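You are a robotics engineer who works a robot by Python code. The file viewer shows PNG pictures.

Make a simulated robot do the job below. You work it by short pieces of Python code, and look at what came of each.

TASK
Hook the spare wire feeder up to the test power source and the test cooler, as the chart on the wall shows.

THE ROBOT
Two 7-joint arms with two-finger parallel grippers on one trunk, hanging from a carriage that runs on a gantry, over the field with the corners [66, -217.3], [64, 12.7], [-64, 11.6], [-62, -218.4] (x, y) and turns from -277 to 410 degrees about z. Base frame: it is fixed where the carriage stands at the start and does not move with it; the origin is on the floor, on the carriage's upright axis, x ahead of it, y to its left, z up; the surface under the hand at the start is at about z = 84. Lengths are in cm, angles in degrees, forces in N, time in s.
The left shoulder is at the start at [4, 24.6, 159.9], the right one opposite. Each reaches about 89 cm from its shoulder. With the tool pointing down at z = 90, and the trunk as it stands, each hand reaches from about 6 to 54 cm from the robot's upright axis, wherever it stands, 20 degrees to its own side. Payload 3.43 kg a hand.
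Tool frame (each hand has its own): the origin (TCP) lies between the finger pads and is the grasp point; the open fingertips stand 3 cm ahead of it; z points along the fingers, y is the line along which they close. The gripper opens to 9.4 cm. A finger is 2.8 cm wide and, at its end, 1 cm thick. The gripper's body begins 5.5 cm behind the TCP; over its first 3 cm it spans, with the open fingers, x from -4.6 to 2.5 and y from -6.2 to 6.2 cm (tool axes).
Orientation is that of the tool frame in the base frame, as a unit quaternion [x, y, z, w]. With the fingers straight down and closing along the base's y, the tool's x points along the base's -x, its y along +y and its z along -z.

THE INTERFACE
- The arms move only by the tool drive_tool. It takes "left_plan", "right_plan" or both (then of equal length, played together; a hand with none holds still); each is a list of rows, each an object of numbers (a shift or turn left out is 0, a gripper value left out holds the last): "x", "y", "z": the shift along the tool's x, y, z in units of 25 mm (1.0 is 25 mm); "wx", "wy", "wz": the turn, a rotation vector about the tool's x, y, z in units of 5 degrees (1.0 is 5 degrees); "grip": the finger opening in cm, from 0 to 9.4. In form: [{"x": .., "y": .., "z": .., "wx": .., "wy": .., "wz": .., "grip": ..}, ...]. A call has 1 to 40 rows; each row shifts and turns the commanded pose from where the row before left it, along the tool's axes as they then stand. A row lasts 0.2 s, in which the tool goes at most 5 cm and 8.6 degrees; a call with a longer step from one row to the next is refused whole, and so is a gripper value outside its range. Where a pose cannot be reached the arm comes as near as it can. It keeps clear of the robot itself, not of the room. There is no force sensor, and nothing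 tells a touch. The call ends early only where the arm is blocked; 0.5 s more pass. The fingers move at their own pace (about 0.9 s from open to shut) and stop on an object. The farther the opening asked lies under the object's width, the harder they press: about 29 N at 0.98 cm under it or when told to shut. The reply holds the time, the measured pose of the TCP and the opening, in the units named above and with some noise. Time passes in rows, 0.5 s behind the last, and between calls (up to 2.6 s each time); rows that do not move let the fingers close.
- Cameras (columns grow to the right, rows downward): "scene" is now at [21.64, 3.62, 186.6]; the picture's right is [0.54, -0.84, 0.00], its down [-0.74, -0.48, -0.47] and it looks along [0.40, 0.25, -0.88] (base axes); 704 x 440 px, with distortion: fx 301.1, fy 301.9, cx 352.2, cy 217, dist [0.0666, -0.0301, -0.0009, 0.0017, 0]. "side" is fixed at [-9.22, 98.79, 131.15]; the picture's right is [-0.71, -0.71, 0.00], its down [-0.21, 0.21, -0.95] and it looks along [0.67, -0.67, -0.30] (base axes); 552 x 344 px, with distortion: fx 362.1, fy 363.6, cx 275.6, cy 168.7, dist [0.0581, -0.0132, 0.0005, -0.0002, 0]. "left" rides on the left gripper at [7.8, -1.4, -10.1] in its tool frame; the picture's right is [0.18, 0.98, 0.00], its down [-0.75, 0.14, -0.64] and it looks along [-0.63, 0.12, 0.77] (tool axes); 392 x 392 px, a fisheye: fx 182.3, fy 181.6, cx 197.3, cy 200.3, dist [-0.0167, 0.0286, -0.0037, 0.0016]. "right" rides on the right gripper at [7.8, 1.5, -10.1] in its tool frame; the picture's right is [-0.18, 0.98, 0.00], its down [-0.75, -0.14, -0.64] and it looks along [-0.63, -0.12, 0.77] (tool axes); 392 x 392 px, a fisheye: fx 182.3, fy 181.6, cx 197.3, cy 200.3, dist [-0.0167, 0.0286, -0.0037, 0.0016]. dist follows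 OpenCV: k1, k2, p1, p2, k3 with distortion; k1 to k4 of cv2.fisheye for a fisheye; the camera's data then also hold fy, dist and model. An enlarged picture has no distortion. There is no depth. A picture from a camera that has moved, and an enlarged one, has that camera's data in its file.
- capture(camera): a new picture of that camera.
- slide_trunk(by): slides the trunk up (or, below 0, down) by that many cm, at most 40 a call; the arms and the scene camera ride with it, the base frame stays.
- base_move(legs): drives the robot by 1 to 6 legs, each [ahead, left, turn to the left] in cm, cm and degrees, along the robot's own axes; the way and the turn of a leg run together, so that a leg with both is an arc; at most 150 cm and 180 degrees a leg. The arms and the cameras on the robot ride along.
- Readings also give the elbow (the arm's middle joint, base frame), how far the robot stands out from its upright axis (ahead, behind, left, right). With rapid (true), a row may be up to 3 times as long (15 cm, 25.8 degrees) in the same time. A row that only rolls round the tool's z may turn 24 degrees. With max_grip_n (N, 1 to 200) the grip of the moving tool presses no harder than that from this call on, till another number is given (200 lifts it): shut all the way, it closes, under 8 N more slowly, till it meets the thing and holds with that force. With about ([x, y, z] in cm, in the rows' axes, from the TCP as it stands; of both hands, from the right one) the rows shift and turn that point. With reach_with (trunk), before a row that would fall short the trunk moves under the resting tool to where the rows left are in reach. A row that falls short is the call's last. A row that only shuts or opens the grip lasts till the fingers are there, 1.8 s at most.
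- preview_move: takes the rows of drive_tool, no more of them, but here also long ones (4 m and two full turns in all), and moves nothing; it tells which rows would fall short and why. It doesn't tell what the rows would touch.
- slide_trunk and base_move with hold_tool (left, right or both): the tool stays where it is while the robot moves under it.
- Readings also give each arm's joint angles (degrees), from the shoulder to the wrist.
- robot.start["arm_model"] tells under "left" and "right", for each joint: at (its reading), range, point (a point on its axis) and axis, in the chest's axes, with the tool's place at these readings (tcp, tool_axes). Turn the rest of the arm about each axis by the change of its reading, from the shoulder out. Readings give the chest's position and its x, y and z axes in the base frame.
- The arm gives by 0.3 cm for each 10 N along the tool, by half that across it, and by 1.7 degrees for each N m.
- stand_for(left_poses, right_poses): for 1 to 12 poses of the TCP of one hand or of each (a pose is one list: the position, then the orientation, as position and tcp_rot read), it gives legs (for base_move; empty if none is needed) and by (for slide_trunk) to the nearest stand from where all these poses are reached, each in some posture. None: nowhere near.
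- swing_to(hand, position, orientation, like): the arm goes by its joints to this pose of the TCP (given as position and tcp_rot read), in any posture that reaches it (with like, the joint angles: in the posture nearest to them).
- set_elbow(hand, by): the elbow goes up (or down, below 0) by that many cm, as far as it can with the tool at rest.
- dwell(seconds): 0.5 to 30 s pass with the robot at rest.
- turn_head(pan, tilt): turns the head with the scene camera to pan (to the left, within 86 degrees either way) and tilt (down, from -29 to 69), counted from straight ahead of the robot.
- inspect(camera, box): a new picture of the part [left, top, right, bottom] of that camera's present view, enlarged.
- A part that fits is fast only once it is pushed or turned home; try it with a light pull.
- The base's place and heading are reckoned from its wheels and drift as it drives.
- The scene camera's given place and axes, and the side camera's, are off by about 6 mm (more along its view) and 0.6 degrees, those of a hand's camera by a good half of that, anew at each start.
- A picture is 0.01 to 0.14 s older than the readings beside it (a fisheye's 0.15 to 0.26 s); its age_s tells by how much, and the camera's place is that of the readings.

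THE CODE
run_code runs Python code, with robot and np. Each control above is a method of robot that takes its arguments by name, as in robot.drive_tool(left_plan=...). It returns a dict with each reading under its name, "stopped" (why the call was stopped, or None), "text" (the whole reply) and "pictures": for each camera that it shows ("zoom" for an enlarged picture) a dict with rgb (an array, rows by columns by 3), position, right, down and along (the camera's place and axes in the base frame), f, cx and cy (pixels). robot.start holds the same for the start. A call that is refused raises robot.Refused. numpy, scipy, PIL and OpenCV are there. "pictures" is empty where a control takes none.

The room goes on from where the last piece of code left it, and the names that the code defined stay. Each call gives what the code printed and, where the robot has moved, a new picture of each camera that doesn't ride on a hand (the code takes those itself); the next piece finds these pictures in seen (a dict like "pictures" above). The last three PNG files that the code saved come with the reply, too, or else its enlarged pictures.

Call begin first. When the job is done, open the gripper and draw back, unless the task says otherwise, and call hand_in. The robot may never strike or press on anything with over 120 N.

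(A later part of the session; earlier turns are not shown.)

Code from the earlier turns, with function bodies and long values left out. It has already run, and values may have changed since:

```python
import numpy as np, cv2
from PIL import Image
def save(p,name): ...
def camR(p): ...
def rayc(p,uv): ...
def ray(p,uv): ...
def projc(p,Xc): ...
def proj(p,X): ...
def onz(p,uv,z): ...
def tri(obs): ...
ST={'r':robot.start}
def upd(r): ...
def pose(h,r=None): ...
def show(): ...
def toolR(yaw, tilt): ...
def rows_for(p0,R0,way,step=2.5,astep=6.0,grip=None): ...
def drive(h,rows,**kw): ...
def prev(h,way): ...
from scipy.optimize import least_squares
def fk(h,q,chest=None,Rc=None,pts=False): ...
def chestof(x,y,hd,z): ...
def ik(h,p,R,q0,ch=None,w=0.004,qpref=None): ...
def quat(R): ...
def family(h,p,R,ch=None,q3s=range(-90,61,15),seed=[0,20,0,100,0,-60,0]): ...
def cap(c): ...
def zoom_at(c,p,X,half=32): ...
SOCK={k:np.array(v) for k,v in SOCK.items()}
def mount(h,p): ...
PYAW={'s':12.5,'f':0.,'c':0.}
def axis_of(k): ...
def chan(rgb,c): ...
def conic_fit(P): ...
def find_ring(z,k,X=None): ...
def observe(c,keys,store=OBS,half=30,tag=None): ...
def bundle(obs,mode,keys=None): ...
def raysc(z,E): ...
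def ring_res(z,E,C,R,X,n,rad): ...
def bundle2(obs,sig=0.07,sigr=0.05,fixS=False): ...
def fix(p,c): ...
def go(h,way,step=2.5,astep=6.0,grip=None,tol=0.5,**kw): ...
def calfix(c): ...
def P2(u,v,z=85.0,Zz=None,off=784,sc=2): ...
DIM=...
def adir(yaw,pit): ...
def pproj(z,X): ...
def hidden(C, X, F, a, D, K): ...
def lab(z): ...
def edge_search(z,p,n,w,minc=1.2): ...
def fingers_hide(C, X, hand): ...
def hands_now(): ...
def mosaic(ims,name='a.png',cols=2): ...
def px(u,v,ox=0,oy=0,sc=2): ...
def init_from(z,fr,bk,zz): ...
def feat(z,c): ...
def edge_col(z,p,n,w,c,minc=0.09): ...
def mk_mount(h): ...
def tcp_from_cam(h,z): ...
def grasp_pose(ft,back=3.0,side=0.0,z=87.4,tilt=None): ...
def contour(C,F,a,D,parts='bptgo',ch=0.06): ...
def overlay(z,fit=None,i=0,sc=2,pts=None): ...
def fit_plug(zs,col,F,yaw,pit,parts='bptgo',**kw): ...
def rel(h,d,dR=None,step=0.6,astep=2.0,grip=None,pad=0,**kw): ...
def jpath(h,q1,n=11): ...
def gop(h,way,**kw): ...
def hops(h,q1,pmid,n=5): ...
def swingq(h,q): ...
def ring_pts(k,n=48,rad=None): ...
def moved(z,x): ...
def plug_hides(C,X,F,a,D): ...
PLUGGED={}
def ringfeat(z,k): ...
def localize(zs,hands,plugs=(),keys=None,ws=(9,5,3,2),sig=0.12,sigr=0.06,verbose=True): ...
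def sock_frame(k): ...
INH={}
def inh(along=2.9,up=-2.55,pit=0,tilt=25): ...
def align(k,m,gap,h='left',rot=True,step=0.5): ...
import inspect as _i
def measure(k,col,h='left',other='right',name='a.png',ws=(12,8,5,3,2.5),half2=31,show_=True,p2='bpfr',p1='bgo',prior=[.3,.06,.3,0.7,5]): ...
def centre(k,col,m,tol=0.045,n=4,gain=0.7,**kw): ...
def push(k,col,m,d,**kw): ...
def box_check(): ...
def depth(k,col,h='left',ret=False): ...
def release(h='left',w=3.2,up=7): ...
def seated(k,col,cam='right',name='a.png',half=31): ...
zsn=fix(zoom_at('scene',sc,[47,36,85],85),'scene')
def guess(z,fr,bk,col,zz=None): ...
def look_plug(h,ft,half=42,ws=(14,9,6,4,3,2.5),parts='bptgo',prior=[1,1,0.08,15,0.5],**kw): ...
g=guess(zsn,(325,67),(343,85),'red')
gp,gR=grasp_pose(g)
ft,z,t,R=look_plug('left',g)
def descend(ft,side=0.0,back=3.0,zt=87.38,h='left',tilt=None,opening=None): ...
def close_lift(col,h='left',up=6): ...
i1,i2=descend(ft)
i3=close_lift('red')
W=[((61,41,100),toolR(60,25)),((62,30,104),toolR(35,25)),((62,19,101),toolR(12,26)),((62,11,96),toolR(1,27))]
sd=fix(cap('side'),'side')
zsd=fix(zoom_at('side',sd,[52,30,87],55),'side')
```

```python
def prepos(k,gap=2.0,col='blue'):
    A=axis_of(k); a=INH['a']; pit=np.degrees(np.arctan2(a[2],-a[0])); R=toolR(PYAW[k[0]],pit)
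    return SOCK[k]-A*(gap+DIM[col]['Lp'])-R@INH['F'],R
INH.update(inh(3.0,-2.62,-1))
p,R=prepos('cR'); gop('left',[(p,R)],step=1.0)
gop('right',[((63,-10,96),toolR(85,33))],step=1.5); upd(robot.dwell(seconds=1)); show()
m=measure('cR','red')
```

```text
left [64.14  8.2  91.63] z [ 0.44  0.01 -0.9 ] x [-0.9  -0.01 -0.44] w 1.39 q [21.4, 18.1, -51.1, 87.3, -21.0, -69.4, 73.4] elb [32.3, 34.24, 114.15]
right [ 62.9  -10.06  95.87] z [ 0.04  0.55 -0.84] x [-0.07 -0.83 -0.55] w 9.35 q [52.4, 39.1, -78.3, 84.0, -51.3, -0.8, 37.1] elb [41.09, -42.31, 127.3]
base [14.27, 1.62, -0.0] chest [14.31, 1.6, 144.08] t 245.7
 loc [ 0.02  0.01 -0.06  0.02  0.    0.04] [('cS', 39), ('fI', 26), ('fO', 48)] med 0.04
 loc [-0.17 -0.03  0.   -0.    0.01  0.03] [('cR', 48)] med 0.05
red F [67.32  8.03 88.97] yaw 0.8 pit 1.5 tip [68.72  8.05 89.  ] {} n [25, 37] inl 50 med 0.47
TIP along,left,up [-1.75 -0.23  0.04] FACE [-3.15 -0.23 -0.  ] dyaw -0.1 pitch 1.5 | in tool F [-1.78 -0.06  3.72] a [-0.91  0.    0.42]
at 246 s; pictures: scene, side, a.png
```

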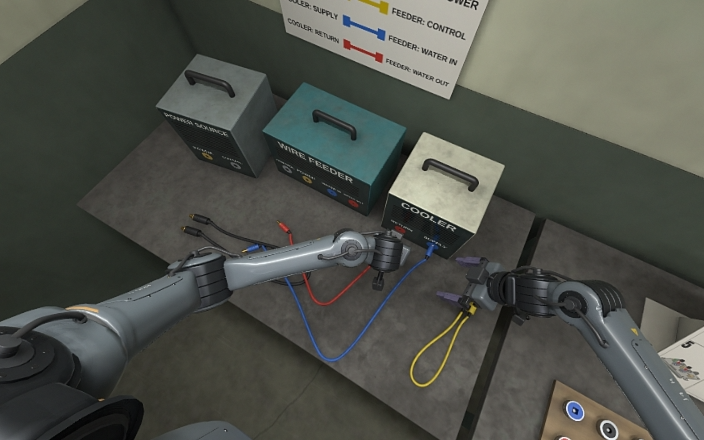

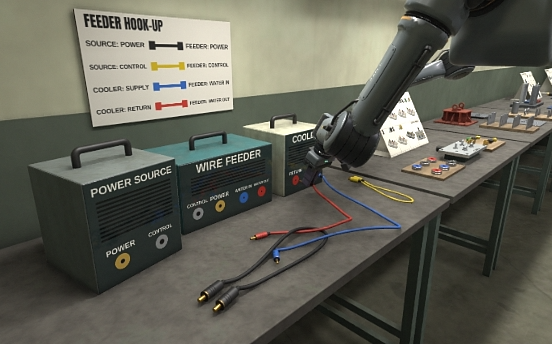

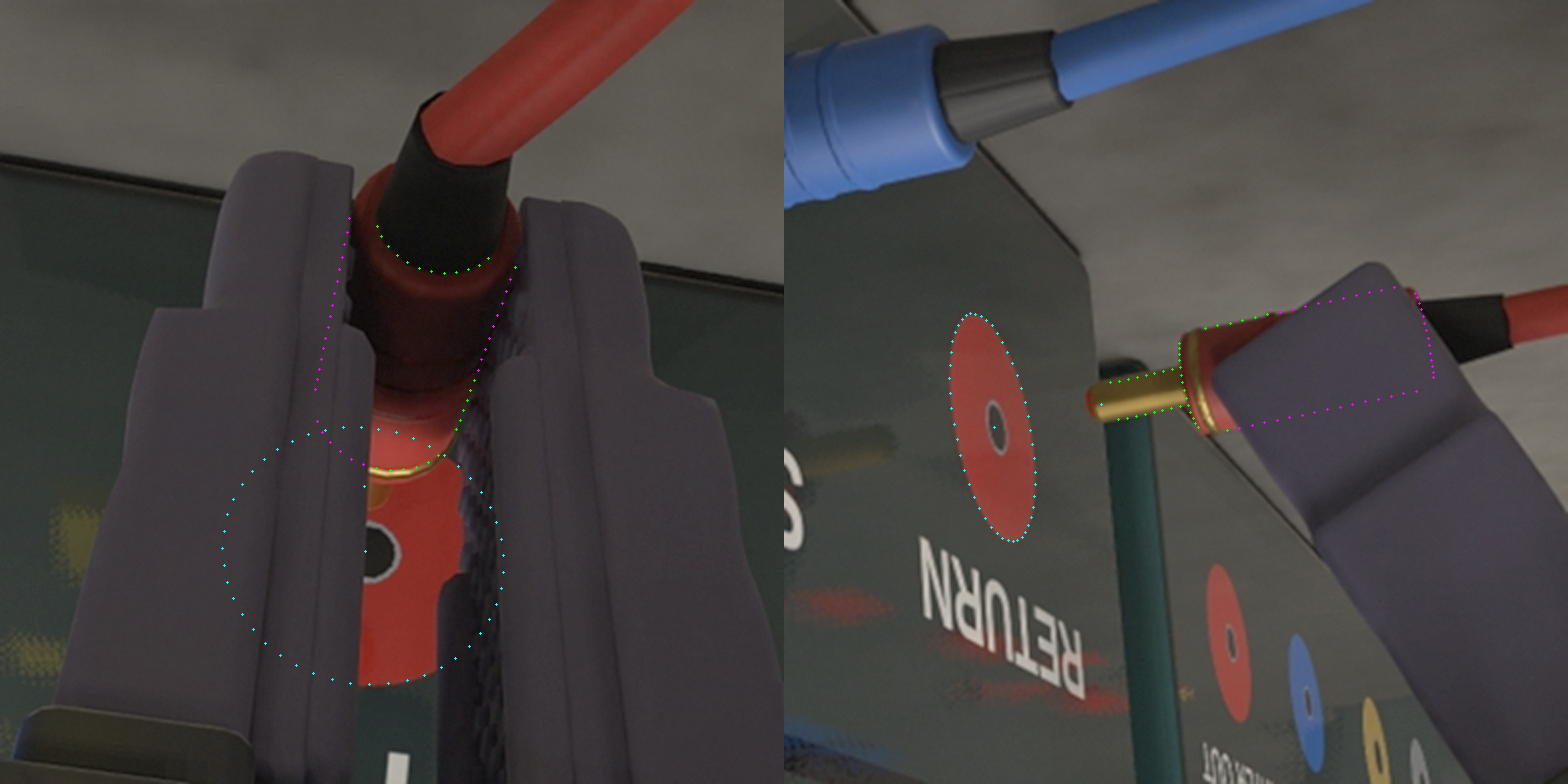

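```python
_loc=localize
def localize(*a,**k): k.setdefault('verbose',False); return _loc(*a,**k)
def enter(k,col,m,**kw):
    align(k,m,0.7); m=measure(k,col,ws=(6,4,3,2.5),show_=False,**kw)
    align(k,m,0.3,rot=abs(m['ft']['pit'])>1.0); m=measure(k,col,ws=(6,4,3,2.5),show_=False,**kw)
    m=centre(k,col,m,tol=0.055,n=5,gain=0.6,**kw)
    if np.hypot(*m['e'][1:])<0.07: m=push(k,col,m,-m['e'][0]+0.45,**kw)
    return m
m=enter('cR','red',m)
```

```text
moved [1.11 0.24 0.08] read [ 0.92  0.25 -0.11]
red F [68.34  8.35 88.99] yaw 1.1 pit 0.3 tip [69.74  8.37 88.99] {} n [25, 38] inl 56 med 0.35
TIP along,left,up [-0.72  0.08  0.03] FACE [-2.12  0.08  0.02] dyaw 0.2 pitch 0.3 | in tool F [-1.78 -0.08  3.72] a [-0.91 -0.    0.41]
moved [ 0.42 -0.07 -0.03] read [ 0.6  -0.16  0.1 ]
red F [68.74  8.26 89.01] yaw 0.8 pit 0.1 tip [70.14  8.28 89.01] {} n [25, 38] inl 53 med 0.46
TIP along,left,up [-0.32 -0.01  0.05] FACE [-1.72 -0.01  0.04] dyaw -0.1 pitch 0.1 | in tool F [-1.78 -0.08  3.71] a [-0.91 -0.    0.41]
push 0.77 [0.62 0.06 0.02]
red F [69.36  8.29 89.01] yaw 1.1 pit 0.1 tip [70.76  8.32 89.01] {} n [26, 32] inl 40 med 0.55
TIP along,left,up [0.29 0.01 0.04] FACE [-1.11  0.01  0.04] dyaw 0.2 pitch 0.1 | in tool F [-1.78 -0.06  3.72] a [-0.91  0.    0.41]
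at 252 s; pictures: scene, side, a.png
```

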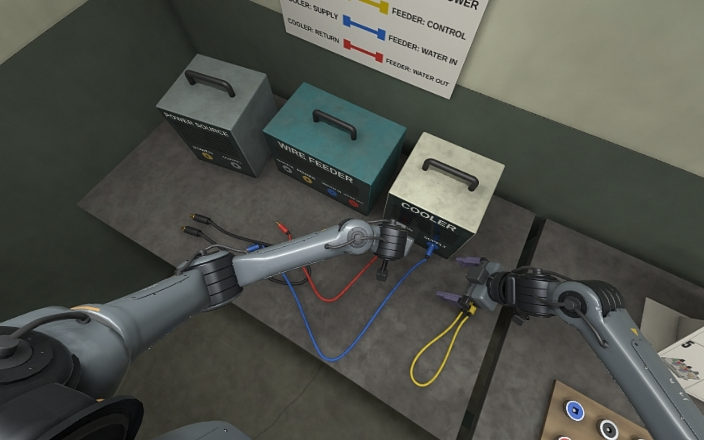

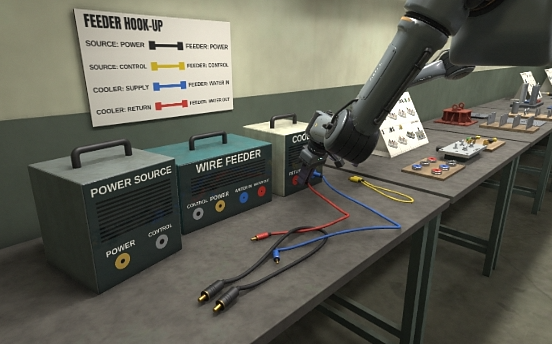

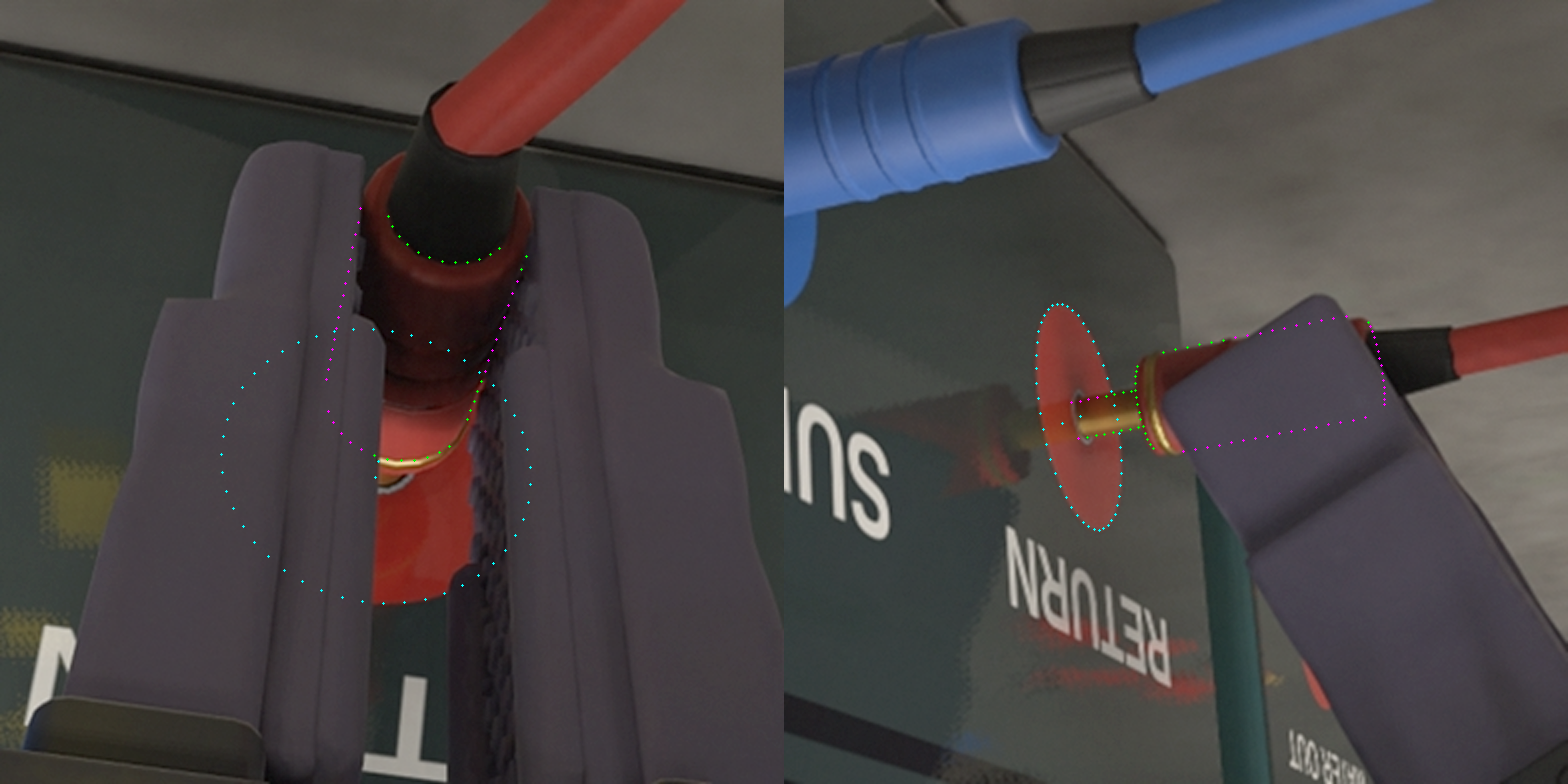

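```python
def home(k,col,m,maxlag=1.5):
    INH['F']=m['Ft'].copy(); INH['a']=m['at'].copy(); A=axis_of(k); e0=depth(k,col)[0]; e=e0; cmd=0.1
    while e<-0.06:
        d=0.5 if e<-0.8 else 0.3
        if cmd+d-(e-e0)>maxlag: print('lag cap reached',cmd-(e-e0)); return cmd-(e-e0),False
        rel('left',A*d,step=0.15); upd(robot.dwell(seconds=0.5)); cmd+=d; e=depth(k,col)[0]; print('   lag %.2f'%(cmd-(e-e0)))
    rel('left',A*0.15,step=0.15); upd(robot.dwell(seconds=0.5)); cmd+=0.15; e=depth(k,col)[0]
    return cmd-(e-e0),True
def pulltest(k,col,lag,pull=0.45):
    A=axis_of(k); e0=depth(k,col)[0]
    rel('left',-A*(lag+pull),step=0.2); upd(robot.dwell(seconds=0.6)); print('pulled:',end=' '); e1=depth(k,col)[0]
    rel('left',A*pull,step=0.15); upd(robot.dwell(seconds=0.5)); e2=depth(k,col)[0]
    return abs(e1-e0)<0.08
lag,ok=home('cR','red',m); print(lag,ok)
if ok and pulltest('cR','red',lag):
    release(); PLUGGED['cR']='red'; upd(robot.dwell(seconds=0.8)); mosaic([seated('cR','red')],cols=1)
```

```text
face [-1.11, 0.006, 0.04] slip {'g': -0.022, 'o': 0.003} chest [14.28, 1.55, 144.06]
face [-0.637, 0.007, 0.04] slip {'g': -0.028, 'o': -0.008} chest [14.17, 1.62, 143.97]
   lag 0.13
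face [-0.547, 0.021, 0.041] slip {'g': -0.02, 'o': -0.005} chest [14.14, 1.62, 143.97]
   lag 0.34
face [-0.432, 0.016, 0.036] slip {'g': -0.023, 'o': -0.008} chest [14.21, 1.52, 143.97]
   lag 0.52
face [-0.074, 0.006, -0.018] slip {'g': 0.019, 'o': -0.034} chest [14.23, 1.52, 143.97]
   lag 0.46
face [0.03, 0.01, -0.02] slip {'g': 0.024, 'o': -0.035} chest [14.18, 1.53, 143.97]
   lag 0.66
face [0.032, 0.014, -0.029] slip {'g': 0.044, 'o': -0.042} chest [14.16, 1.54, 143.97]
0.8075842822788932 True
face [0.032, 0.014, -0.029] slip {'g': 0.044, 'o': -0.047} chest [14.16, 1.54, 143.97]
pulled: face [0.029, 0.022, -0.034] slip {'g': 0.035, 'o': -0.04} chest [14.37, 1.49, 143.94]
face [0.039, 0.012, -0.039] slip {'g': 0.036, 'o': -0.043} chest [14.29, 1.51, 143.97]
cR face [ 0.02 -0.    0.05] pitch 0.2 n 44
at 270 s; pictures: scene, side, a.png
```

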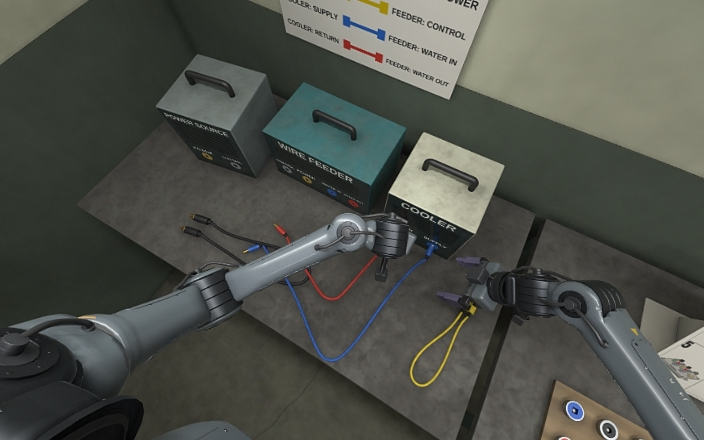

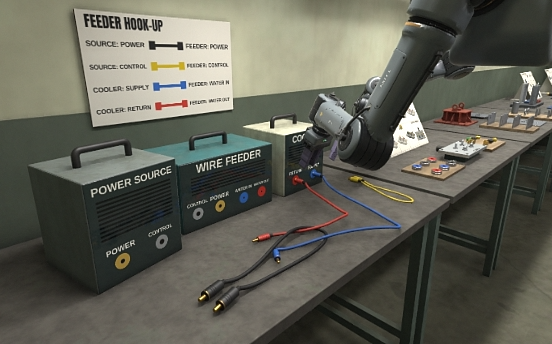

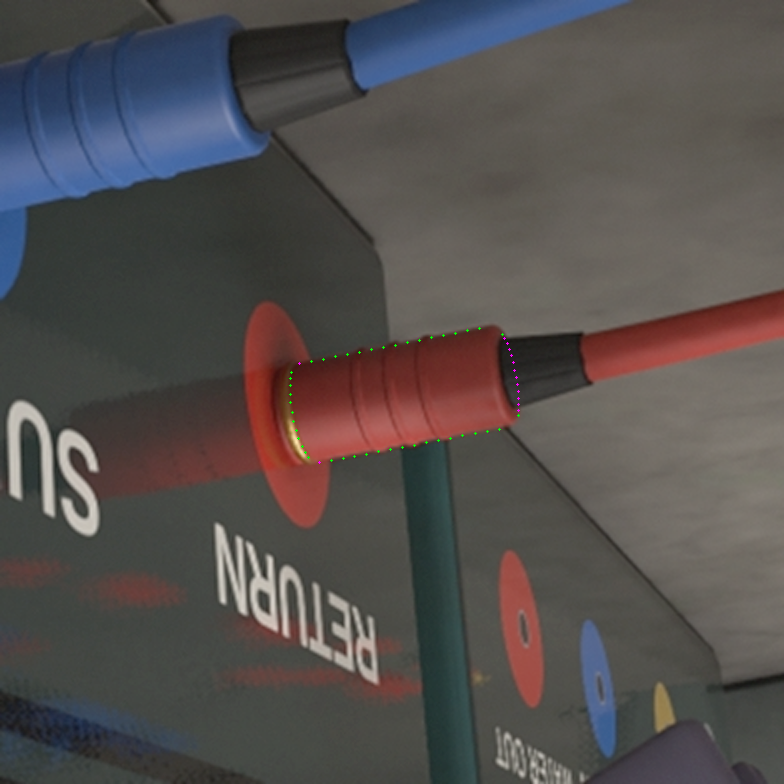

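```python
gop('left',[((60,14,101),toolR(5,25)),((55,38,100),toolR(50,20)),((45,60,99),toolR(95,12)),((43.5,66,96.5),toolR(100,10))],grip=4.0); upd(robot.dwell(seconds=0.8)); show()
sc=fix(cap('scene'),'scene'); zsn=fix(zoom_at('scene',sc,[50,34,85],70),'scene'); save(zsn,'b.png')
c=fix(cap('left'),'left'); zb=fix(zoom_at('left',c,[42.5,63.5,85.1],48),'left'); mosaic([overlay(zb)],cols=1)
```

```text
left [43.55 65.94 96.24] z [-0.02  0.17 -0.98] x [ 0.17 -0.97 -0.17] w 3.96 q [1.2, 11.3, 53.3, 91.4, -15.7, -94.4, 62.0] elb [20.99, 35.07, 111.19]
right [ 62.86 -10.28  95.89] z [ 0.04  0.54 -0.84] x [-0.07 -0.83 -0.55] w 9.35 q [52.4, 39.1, -78.3, 84.0, -51.3, -0.8, 37.1] elb [41.09, -42.31, 127.3]
base [14.27, 1.62, -0.0] chest [14.28, 1.5, 143.93] t 276.5
at 276 s; pictures: scene, side, b.png, a.png
```

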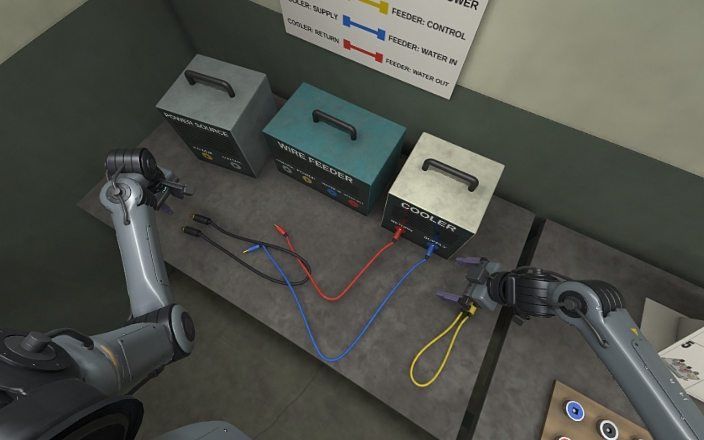

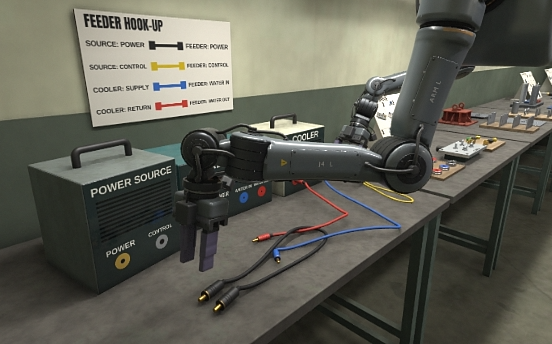

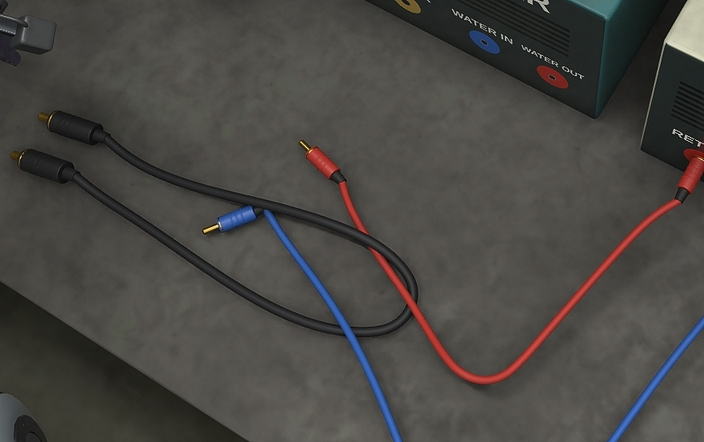

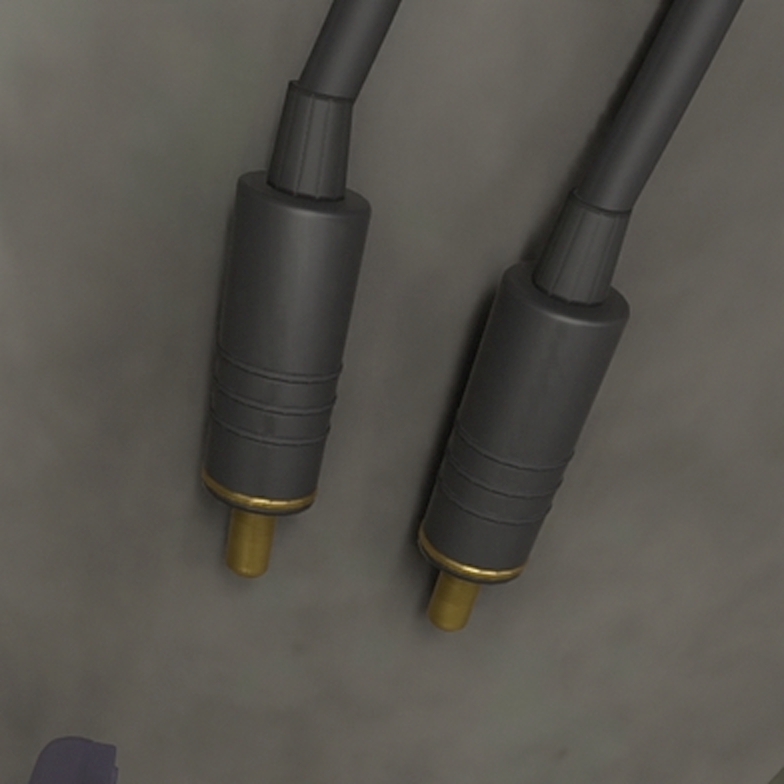

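```python
_ec=edge_col
def edge_col(z,p,n,w,c,minc=0.09):
    if c=='antigold':
        if 'ft_antigold' not in z: z['ft_antigold']=-feat(z,'gold')
    return _ec(z,p,n,w,c,minc)
src=_i.getsource if False else None
def fit_plug(zs,col,F,yaw,pit,ws=(12,8,5,3,2.5),free=(),flat=None,parts='bptgo',hands=None,prior=None,verbose=True,tool=None):
    D=dict(DIM[col]); x=np.r_[F,yaw,pit,[D[k] for k in free]]; x0=x.copy()
    def un(x):
        DD=dict(D); DD.update(zip(free,x[5:])); return x[:3],adir(x[3],x[4]),DD
    for w in ws:
        F,a,DD=un(x); M=[]
        for z in zs:
            X,N,K=contour(z['position'],F,a,DD,z.get('parts',parts)); p=pproj(z,X); n=pproj(z,X+0.01*N)-p; n/=np.linalg.norm(n,axis=1)[:,None]
            for k in 'bp':
                m=K==k
                if m.any():
                    tg=pproj(z,X[m]+0.01*a)-p[m]; tg/=np.linalg.norm(tg,axis=1)[:,None]; nn=np.c_[-tg[:,1],tg[:,0]]; n[m]=nn*np.sign((nn*n[m]).sum(1))[:,None]
            e=p.copy(); ok=np.zeros(len(p),bool)
            for k in set(K):
                m=K==k; c='gold' if k in 'pt' else col
                if col=='black' and k=='g': c='antigold'
                if col=='yellow' and k in 'gpt': c='black'
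                e[m],ok[m]=edge_col(z,p[m],n[m],w,c)
            ok&=~hidden(z['position'],X,F,a,DD,K)
            for hd in (hands or []): ok&=~fingers_hide(z['position'],X,hd)
            M.append((e,n,ok,K))
        def f(x):
            F,a,DD=un(x); res=[]
            for z,(e,n,ok,K) in zip(zs,M):
                X,_,_=contour(z['position'],F,a,DD,z.get('parts',parts)); res.append((((pproj(z,X)-e)*n).sum(1))[ok])
            return np.concatenate(res)
        def g(x):
            r=f(x); sc=max(w/3,0.8); r=np.sign(r)*sc*np.sqrt(np.log1p((r/sc)**2))
            r=np.r_[r,(x[:5]-x0[:5])/np.array(prior if prior is not None else [1,1,1,15,10]),(x[5:]-x0[5:])/0.3]
            if flat is not None: r=np.r_[r,(x[2]-flat-un(x)[2]['r'])/0.01,x[4]/0.2]
            return r
        x=least_squares(g,x,x_scale=np.r_[[0.1]*3,1,1,[0.1]*len(free)]).x
    r=f(x); F,a,DD=un(x)
    if verbose: print(col,'F',F,'yaw %.1f pit %.1f'%(x[3],x[4]),{k:round(float(DD[k]),3) for k in free},'n',[int(m[2].sum()) for m in M],'inl',int((np.abs(r)<1).sum()),'med %.2f'%np.median(np.abs(r)))
    return dict(F=F,a=a,yaw=x[3],pit=x[4],D=DD,M=M,tip=F+a*DD['Lp'],col=col,parts=parts)
DIM['black'].update(L=5.0,Lp=1.5,sg=0.33,rb=0.65)
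ims=[];BF=[]
for fr,bk in [((260,484),(304,192)),((471,555),(567,287))]:
    g=guess(zb,px(*fr),px(*bk),'black')
    f=fit_plug([zb],'black',g['F'],g['yaw'],0,parts='bptfgr',free=('r','L','rp','Lp','sg'),flat=84.0,ws=(5,4,3,2.5)); BF.append(f); ims.append(overlay(zb,f))
mosaic(ims)
```

```text
guess [44.21 64.44 85.1 ] 101.8 4.48
black F [44.26 64.4  85.14] yaw 101.9 pit 0.0 {'r': 1.14, 'L': 5.002, 'rp': 0.431, 'Lp': 1.684, 'sg': 0.223} n [75] inl 72 med 0.26
guess [39.78 64.18 85.1 ] 99.7 4.59
black F [39.82 64.09 85.11] yaw 99.2 pit -0.0 {'r': 1.112, 'L': 4.897, 'rp': 0.418, 'Lp': 1.535, 'sg': 0.225} n [76] inl 74 med 0.22
at 276 s; pictures: a.png
```

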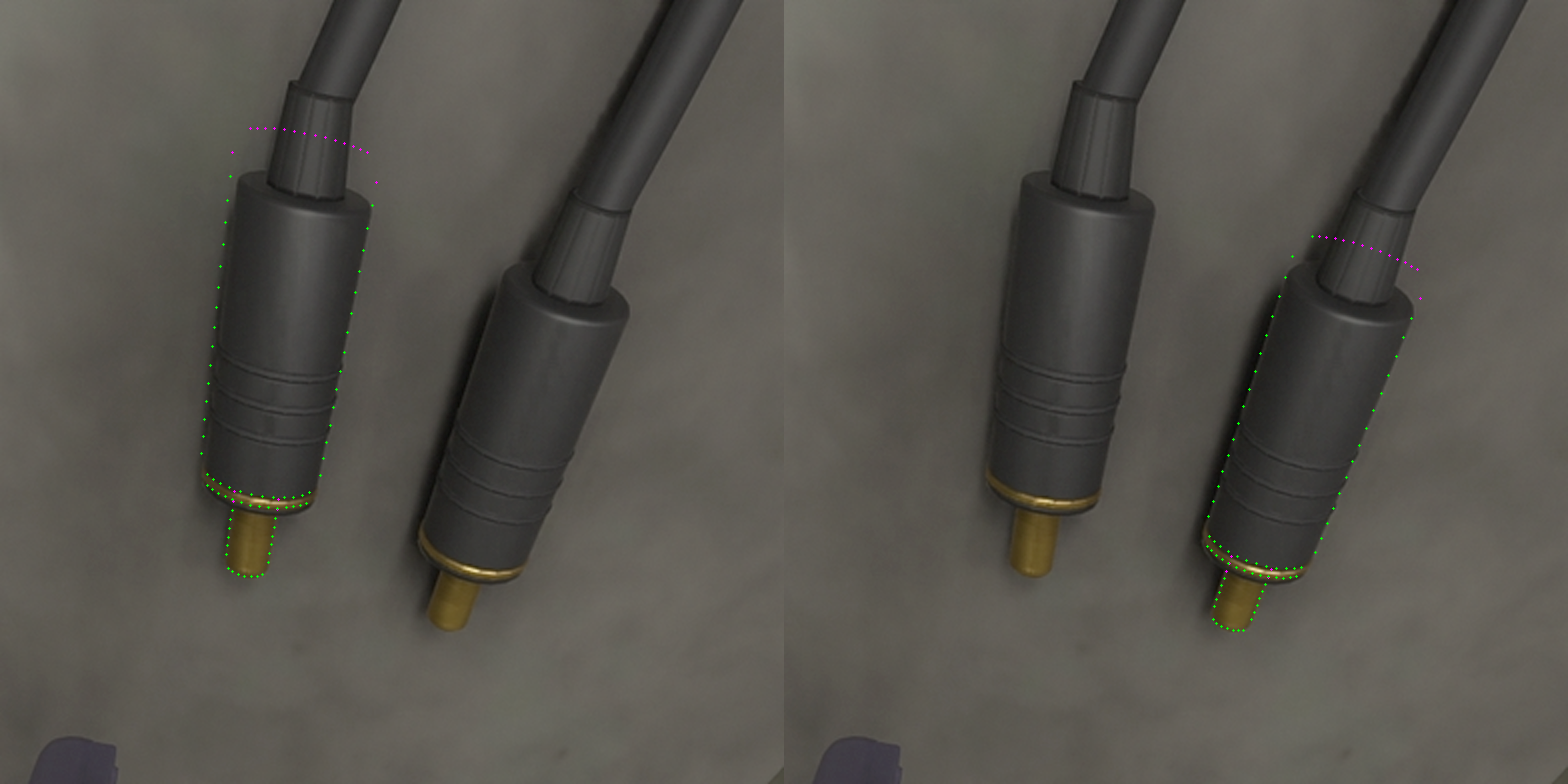

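```python
DIM['black']=dict(r=1.1,L=4.6,rp=0.42,Lp=1.5,sg=0.33,rb=0.65)
ft=fit_plug([zb],'black',BF[0]['F']+0.11*BF[0]['a'],BF[0]['yaw'],0,parts='bptg',flat=84.0,ws=(3,2.5))
def look_plug(h,ft,half=42,ws=(14,9,6,4,3,2.5),parts=None,prior=[1,1,0.08,15,0.5],**kw):
    parts=parts or ('bptg' if ft['col']=='black' else 'bo' if ft['col']=='yellow' else 'bptgo')
    c=fix(cap(h),h); z=fix(zoom_at(h,c,ft['F']-ft['a']*1.5,half),h); t,R=tcp_from_cam(h,z)
    F=ft['F'].copy(); F[2]=84+DIM[ft['col']]['r']
    f2=fit_plug([z],ft['col'],F,ft['yaw'],0,ws=ws,parts=parts,prior=prior,hands=[(t,R,ST['r'][h+'_width']-0.3)],**kw); return f2,z,t,R
i1,i2=descend(ft,back=3.3,opening=3.5); i3=close_lift('black'); mosaic([i1,i2,i3])
```

```text
black F [44.21 64.55 85.1 ] yaw 101.6 pit 0.0 {} n [62] inl 46 med 0.37
black F [44.37 64.36 85.12] yaw 101.4 pit 0.3 {} n [49] inl 34 med 0.56
correction [ 0.04 -0.02 -2.51]
down at [44.84 61.34 87.42]
width 2.06
width 2.06
at 285 s; pictures: scene, side, a.png
```

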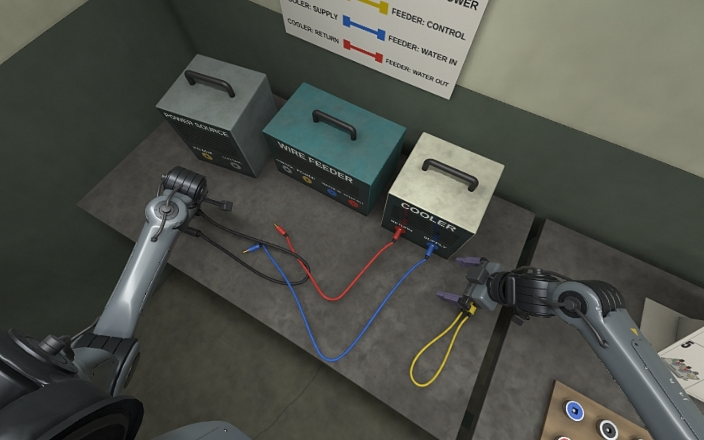

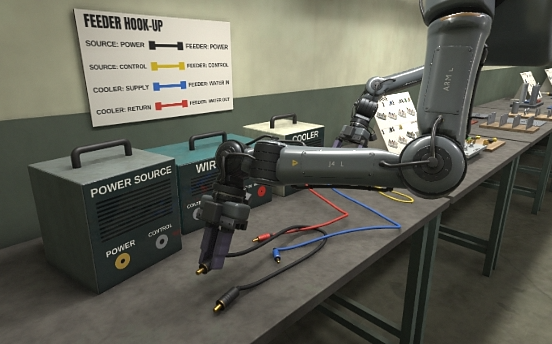

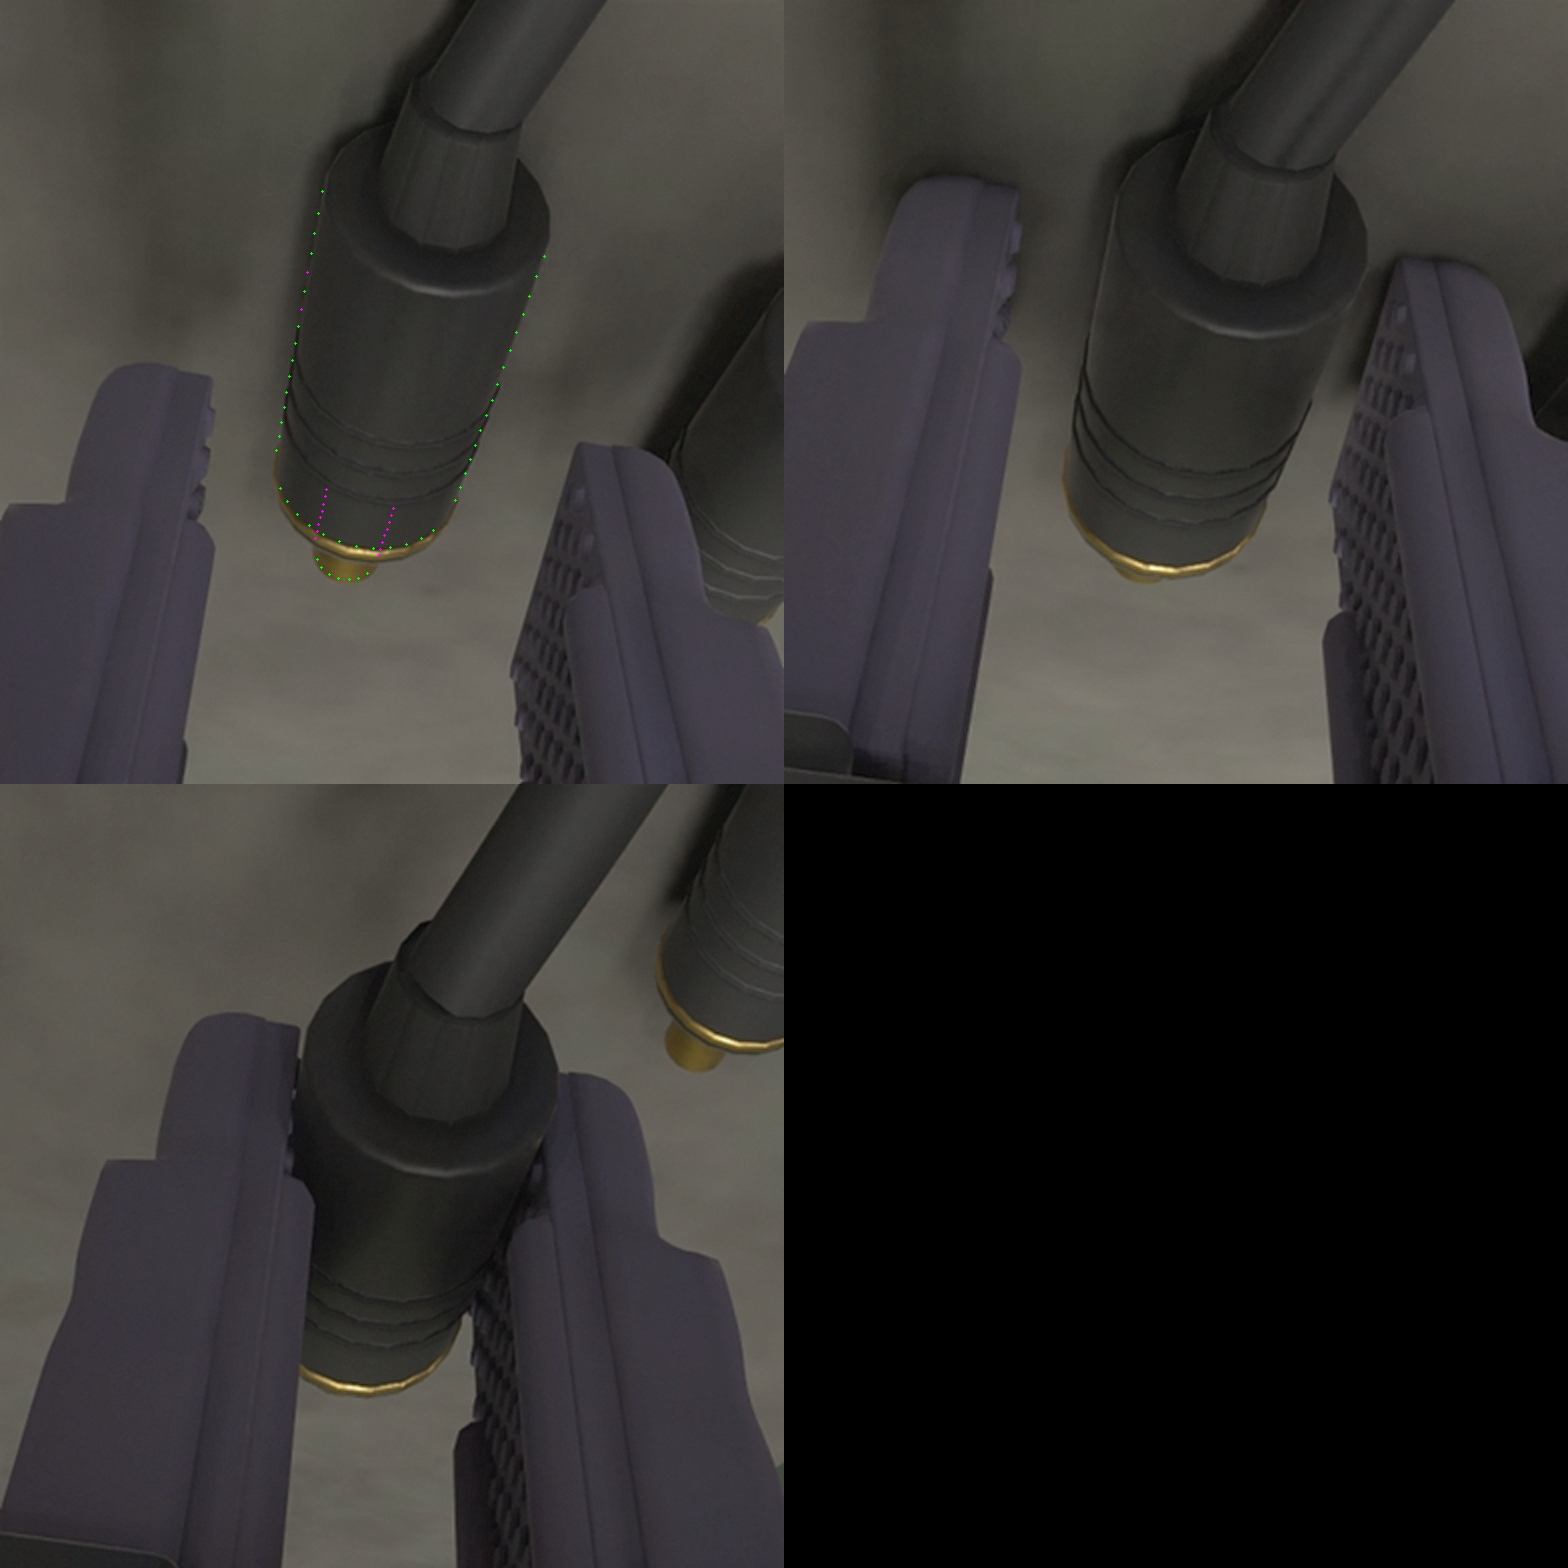

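```python
W=[((48,60,101),toolR(94,25)),((55,53,104),toolR(70,25)),((60,45,103),toolR(40,25))]
gop('left',W,step=1.5,astep=4); show()
sd=fix(cap('side'),'side'); zsd=fix(zoom_at('side',sd,[48,40,87],65),'side'); save(zsd,'b.png')
```

```text
left [ 60.01  44.95 103.04] z [ 0.32  0.28 -0.91] x [-0.69 -0.59 -0.42] w 2.1 q [-1.8, 10.3, 19.8, 109.9, -26.7, -88.0, 49.6] elb [20.29, 33.44, 110.56]
right [ 62.85 -10.28  95.89] z [ 0.04  0.54 -0.84] x [-0.07 -0.83 -0.55] w 9.35 q [52.4, 39.1, -78.3, 84.0, -51.3, -0.8, 37.1] elb [41.09, -42.31, 127.3]
base [14.27, 1.62, -0.0] chest [14.27, 1.51, 143.95] t 289.9
at 290 s; pictures: scene, side, b.png
```

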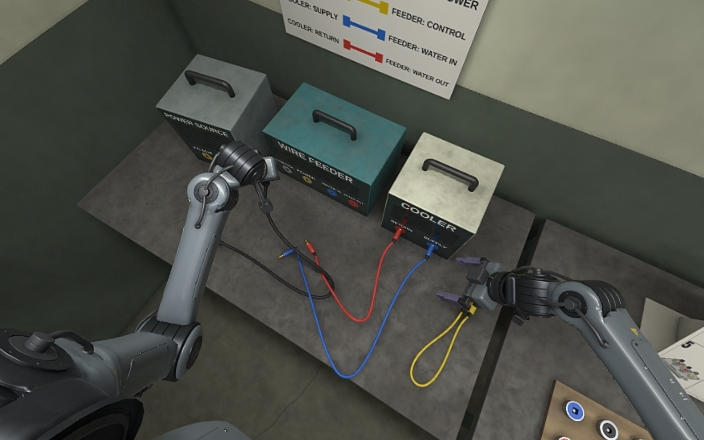

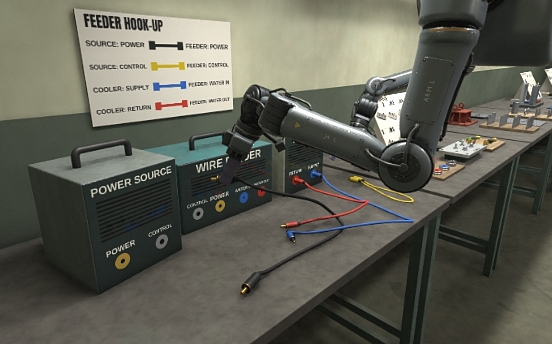

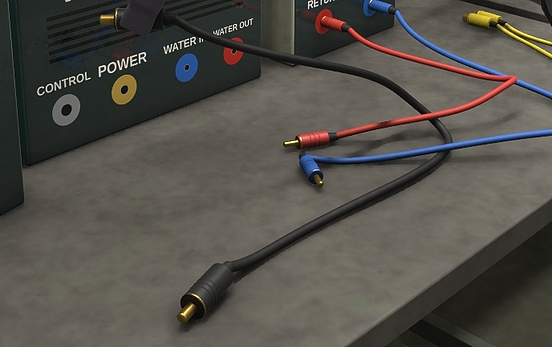

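```python
W=[((62,46,101),toolR(70,25)),((62.5,46,94),toolR(86,25))]
gop('left',W,step=1.2,astep=4); show()
sd=fix(cap('side'),'side'); zsd=fix(zoom_at('side',sd,[52,36,87],55),'side'); save(zsd,'b.png')
Image.fromarray(cap('left')['rgb']).resize((784,784),Image.LANCZOS).save('a.png')
```

```text
left [62.55 45.88 93.97] z [ 0.03  0.42 -0.91] x [-0.07 -0.9  -0.42] w 2.05 q [8.2, 24.1, -7.5, 84.9, -0.1, -90.7, 89.9] elb [25.55, 39.79, 113.71]
right [ 62.84 -10.29  95.88] z [ 0.04  0.55 -0.84] x [-0.07 -0.83 -0.55] w 9.35 q [52.4, 39.1, -78.3, 84.0, -51.3, -0.8, 37.1] elb [41.09, -42.31, 127.3]
base [14.27, 1.62, -0.0] chest [14.27, 1.5, 143.95] t 293.9
at 294 s; pictures: scene, side, b.png, a.png
```

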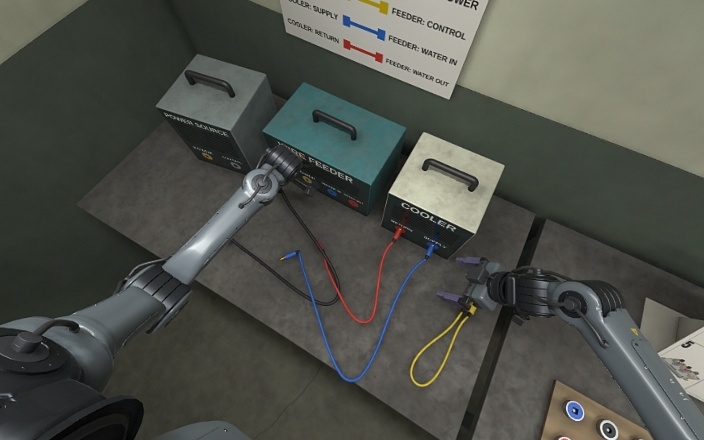

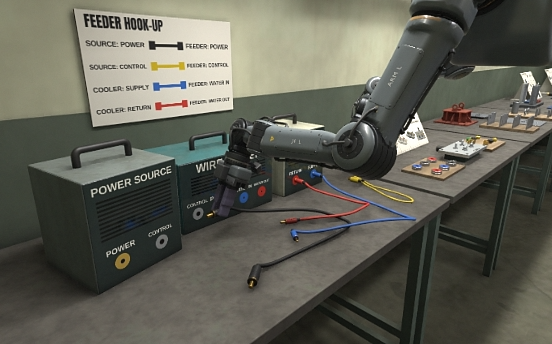

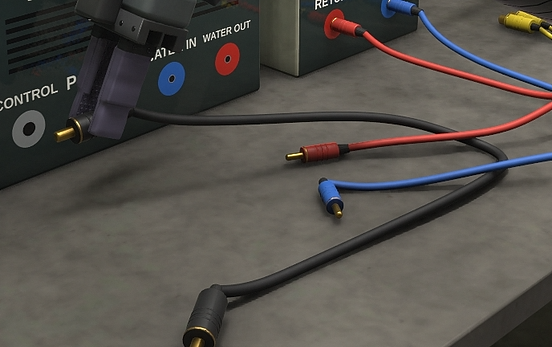

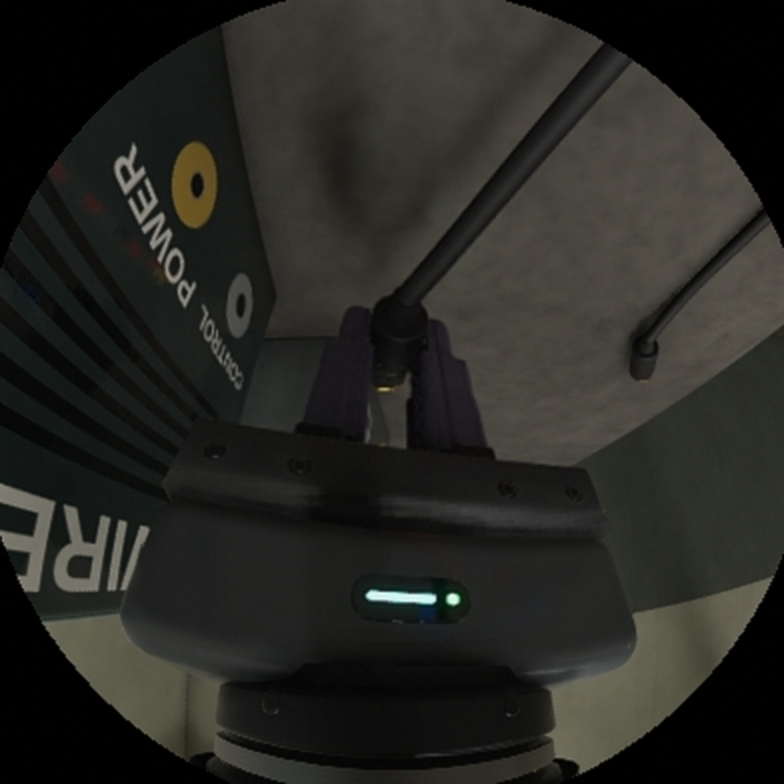

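```python
gop('left',[((63,46,89),toolR(80,23)),((63,46,87.5),toolR(80,23))],step=0.7,astep=3)
release(w=4.0,up=8)
gop('left',[((55,52,100),toolR(75,20))])
sc=fix(cap('scene'),'scene'); zsn=fix(zoom_at('scene',sc,[50,32,85],70),'scene'); save(zsn,'b.png')
sd=fix(cap('side'),'side'); zsd=fix(zoom_at('side',sd,[52,36,87],55),'side'); save(zsd,'c.png')
```

```text
at 304 s; pictures: scene, side, b.png, c.png
```

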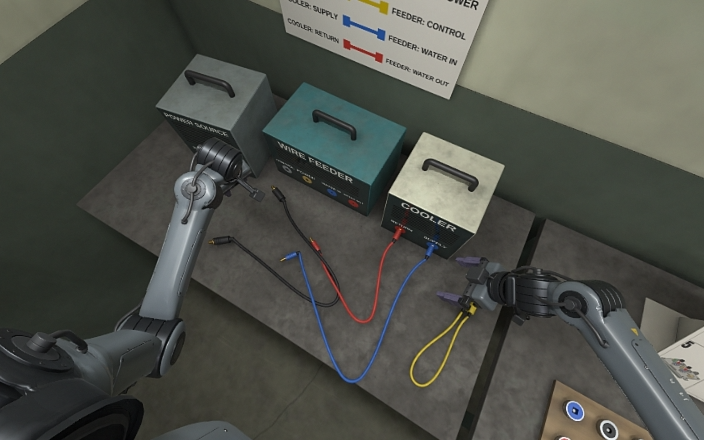

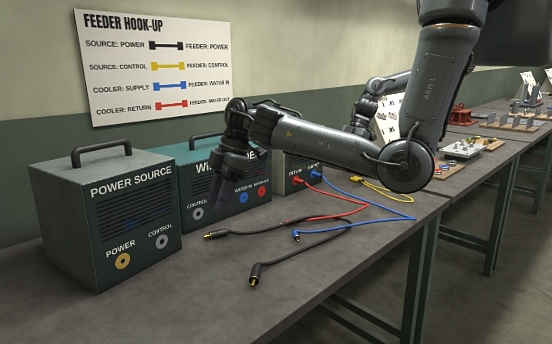

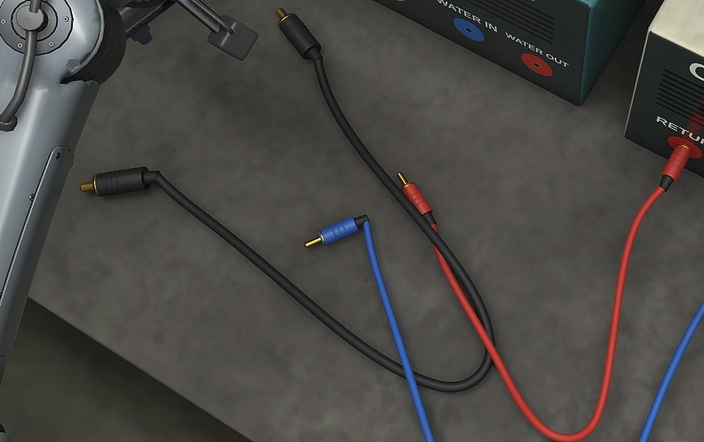

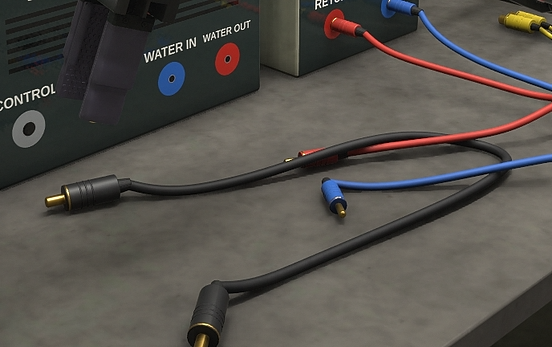

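```python
pts=[onz(zsn,uv,84.6) for uv in [(345,128),(362,150),(385,180),(410,208),(432,232),(470,280),(490,340)]]; print(np.array(pts))
print(onz(zsn,(401,175),84.75),onz(zsn,(427,211),84.75))
gop('left',[((57,38,97),toolR(68,5))],grip=3.0); upd(robot.dwell(seconds=0.6))
c=fix(cap('left'),'left'); zc=fix(zoom_at('left',c,[55,33,84.6],65),'left'); mosaic([overlay(zc,pts=np.array(pts))],cols=1); show()
```

```text
[[57.54 37.8  84.6 ]
 [56.48 35.09 84.6 ]
 [55.06 31.5  84.6 ]
 [53.93 27.95 84.6 ]
 [53.01 24.93 84.6 ]
 [50.95 19.54 84.6 ]
 [47.27 15.2  84.6 ]]
[56.2  30.43 84.75] [54.45 26.39 84.75]
left [57.03 38.16 97.11] z [ 0.03  0.08 -1.  ] x [-0.38 -0.92 -0.08] w 2.95 q [1.6, 0.5, 19.0, 102.7, -17.6, -102.1, 66.0] elb [22.16, 27.22, 110.17]
right [ 62.85 -10.29  95.89] z [ 0.04  0.54 -0.84] x [-0.07 -0.83 -0.55] w 9.35 q [52.4, 39.1, -78.3, 84.0, -51.3, -0.8, 37.1] elb [41.09, -42.31, 127.3]
base [14.27, 1.62, -0.0] chest [14.28, 1.5, 143.97] t 306.0
at 306 s; pictures: scene, side, a.png
```

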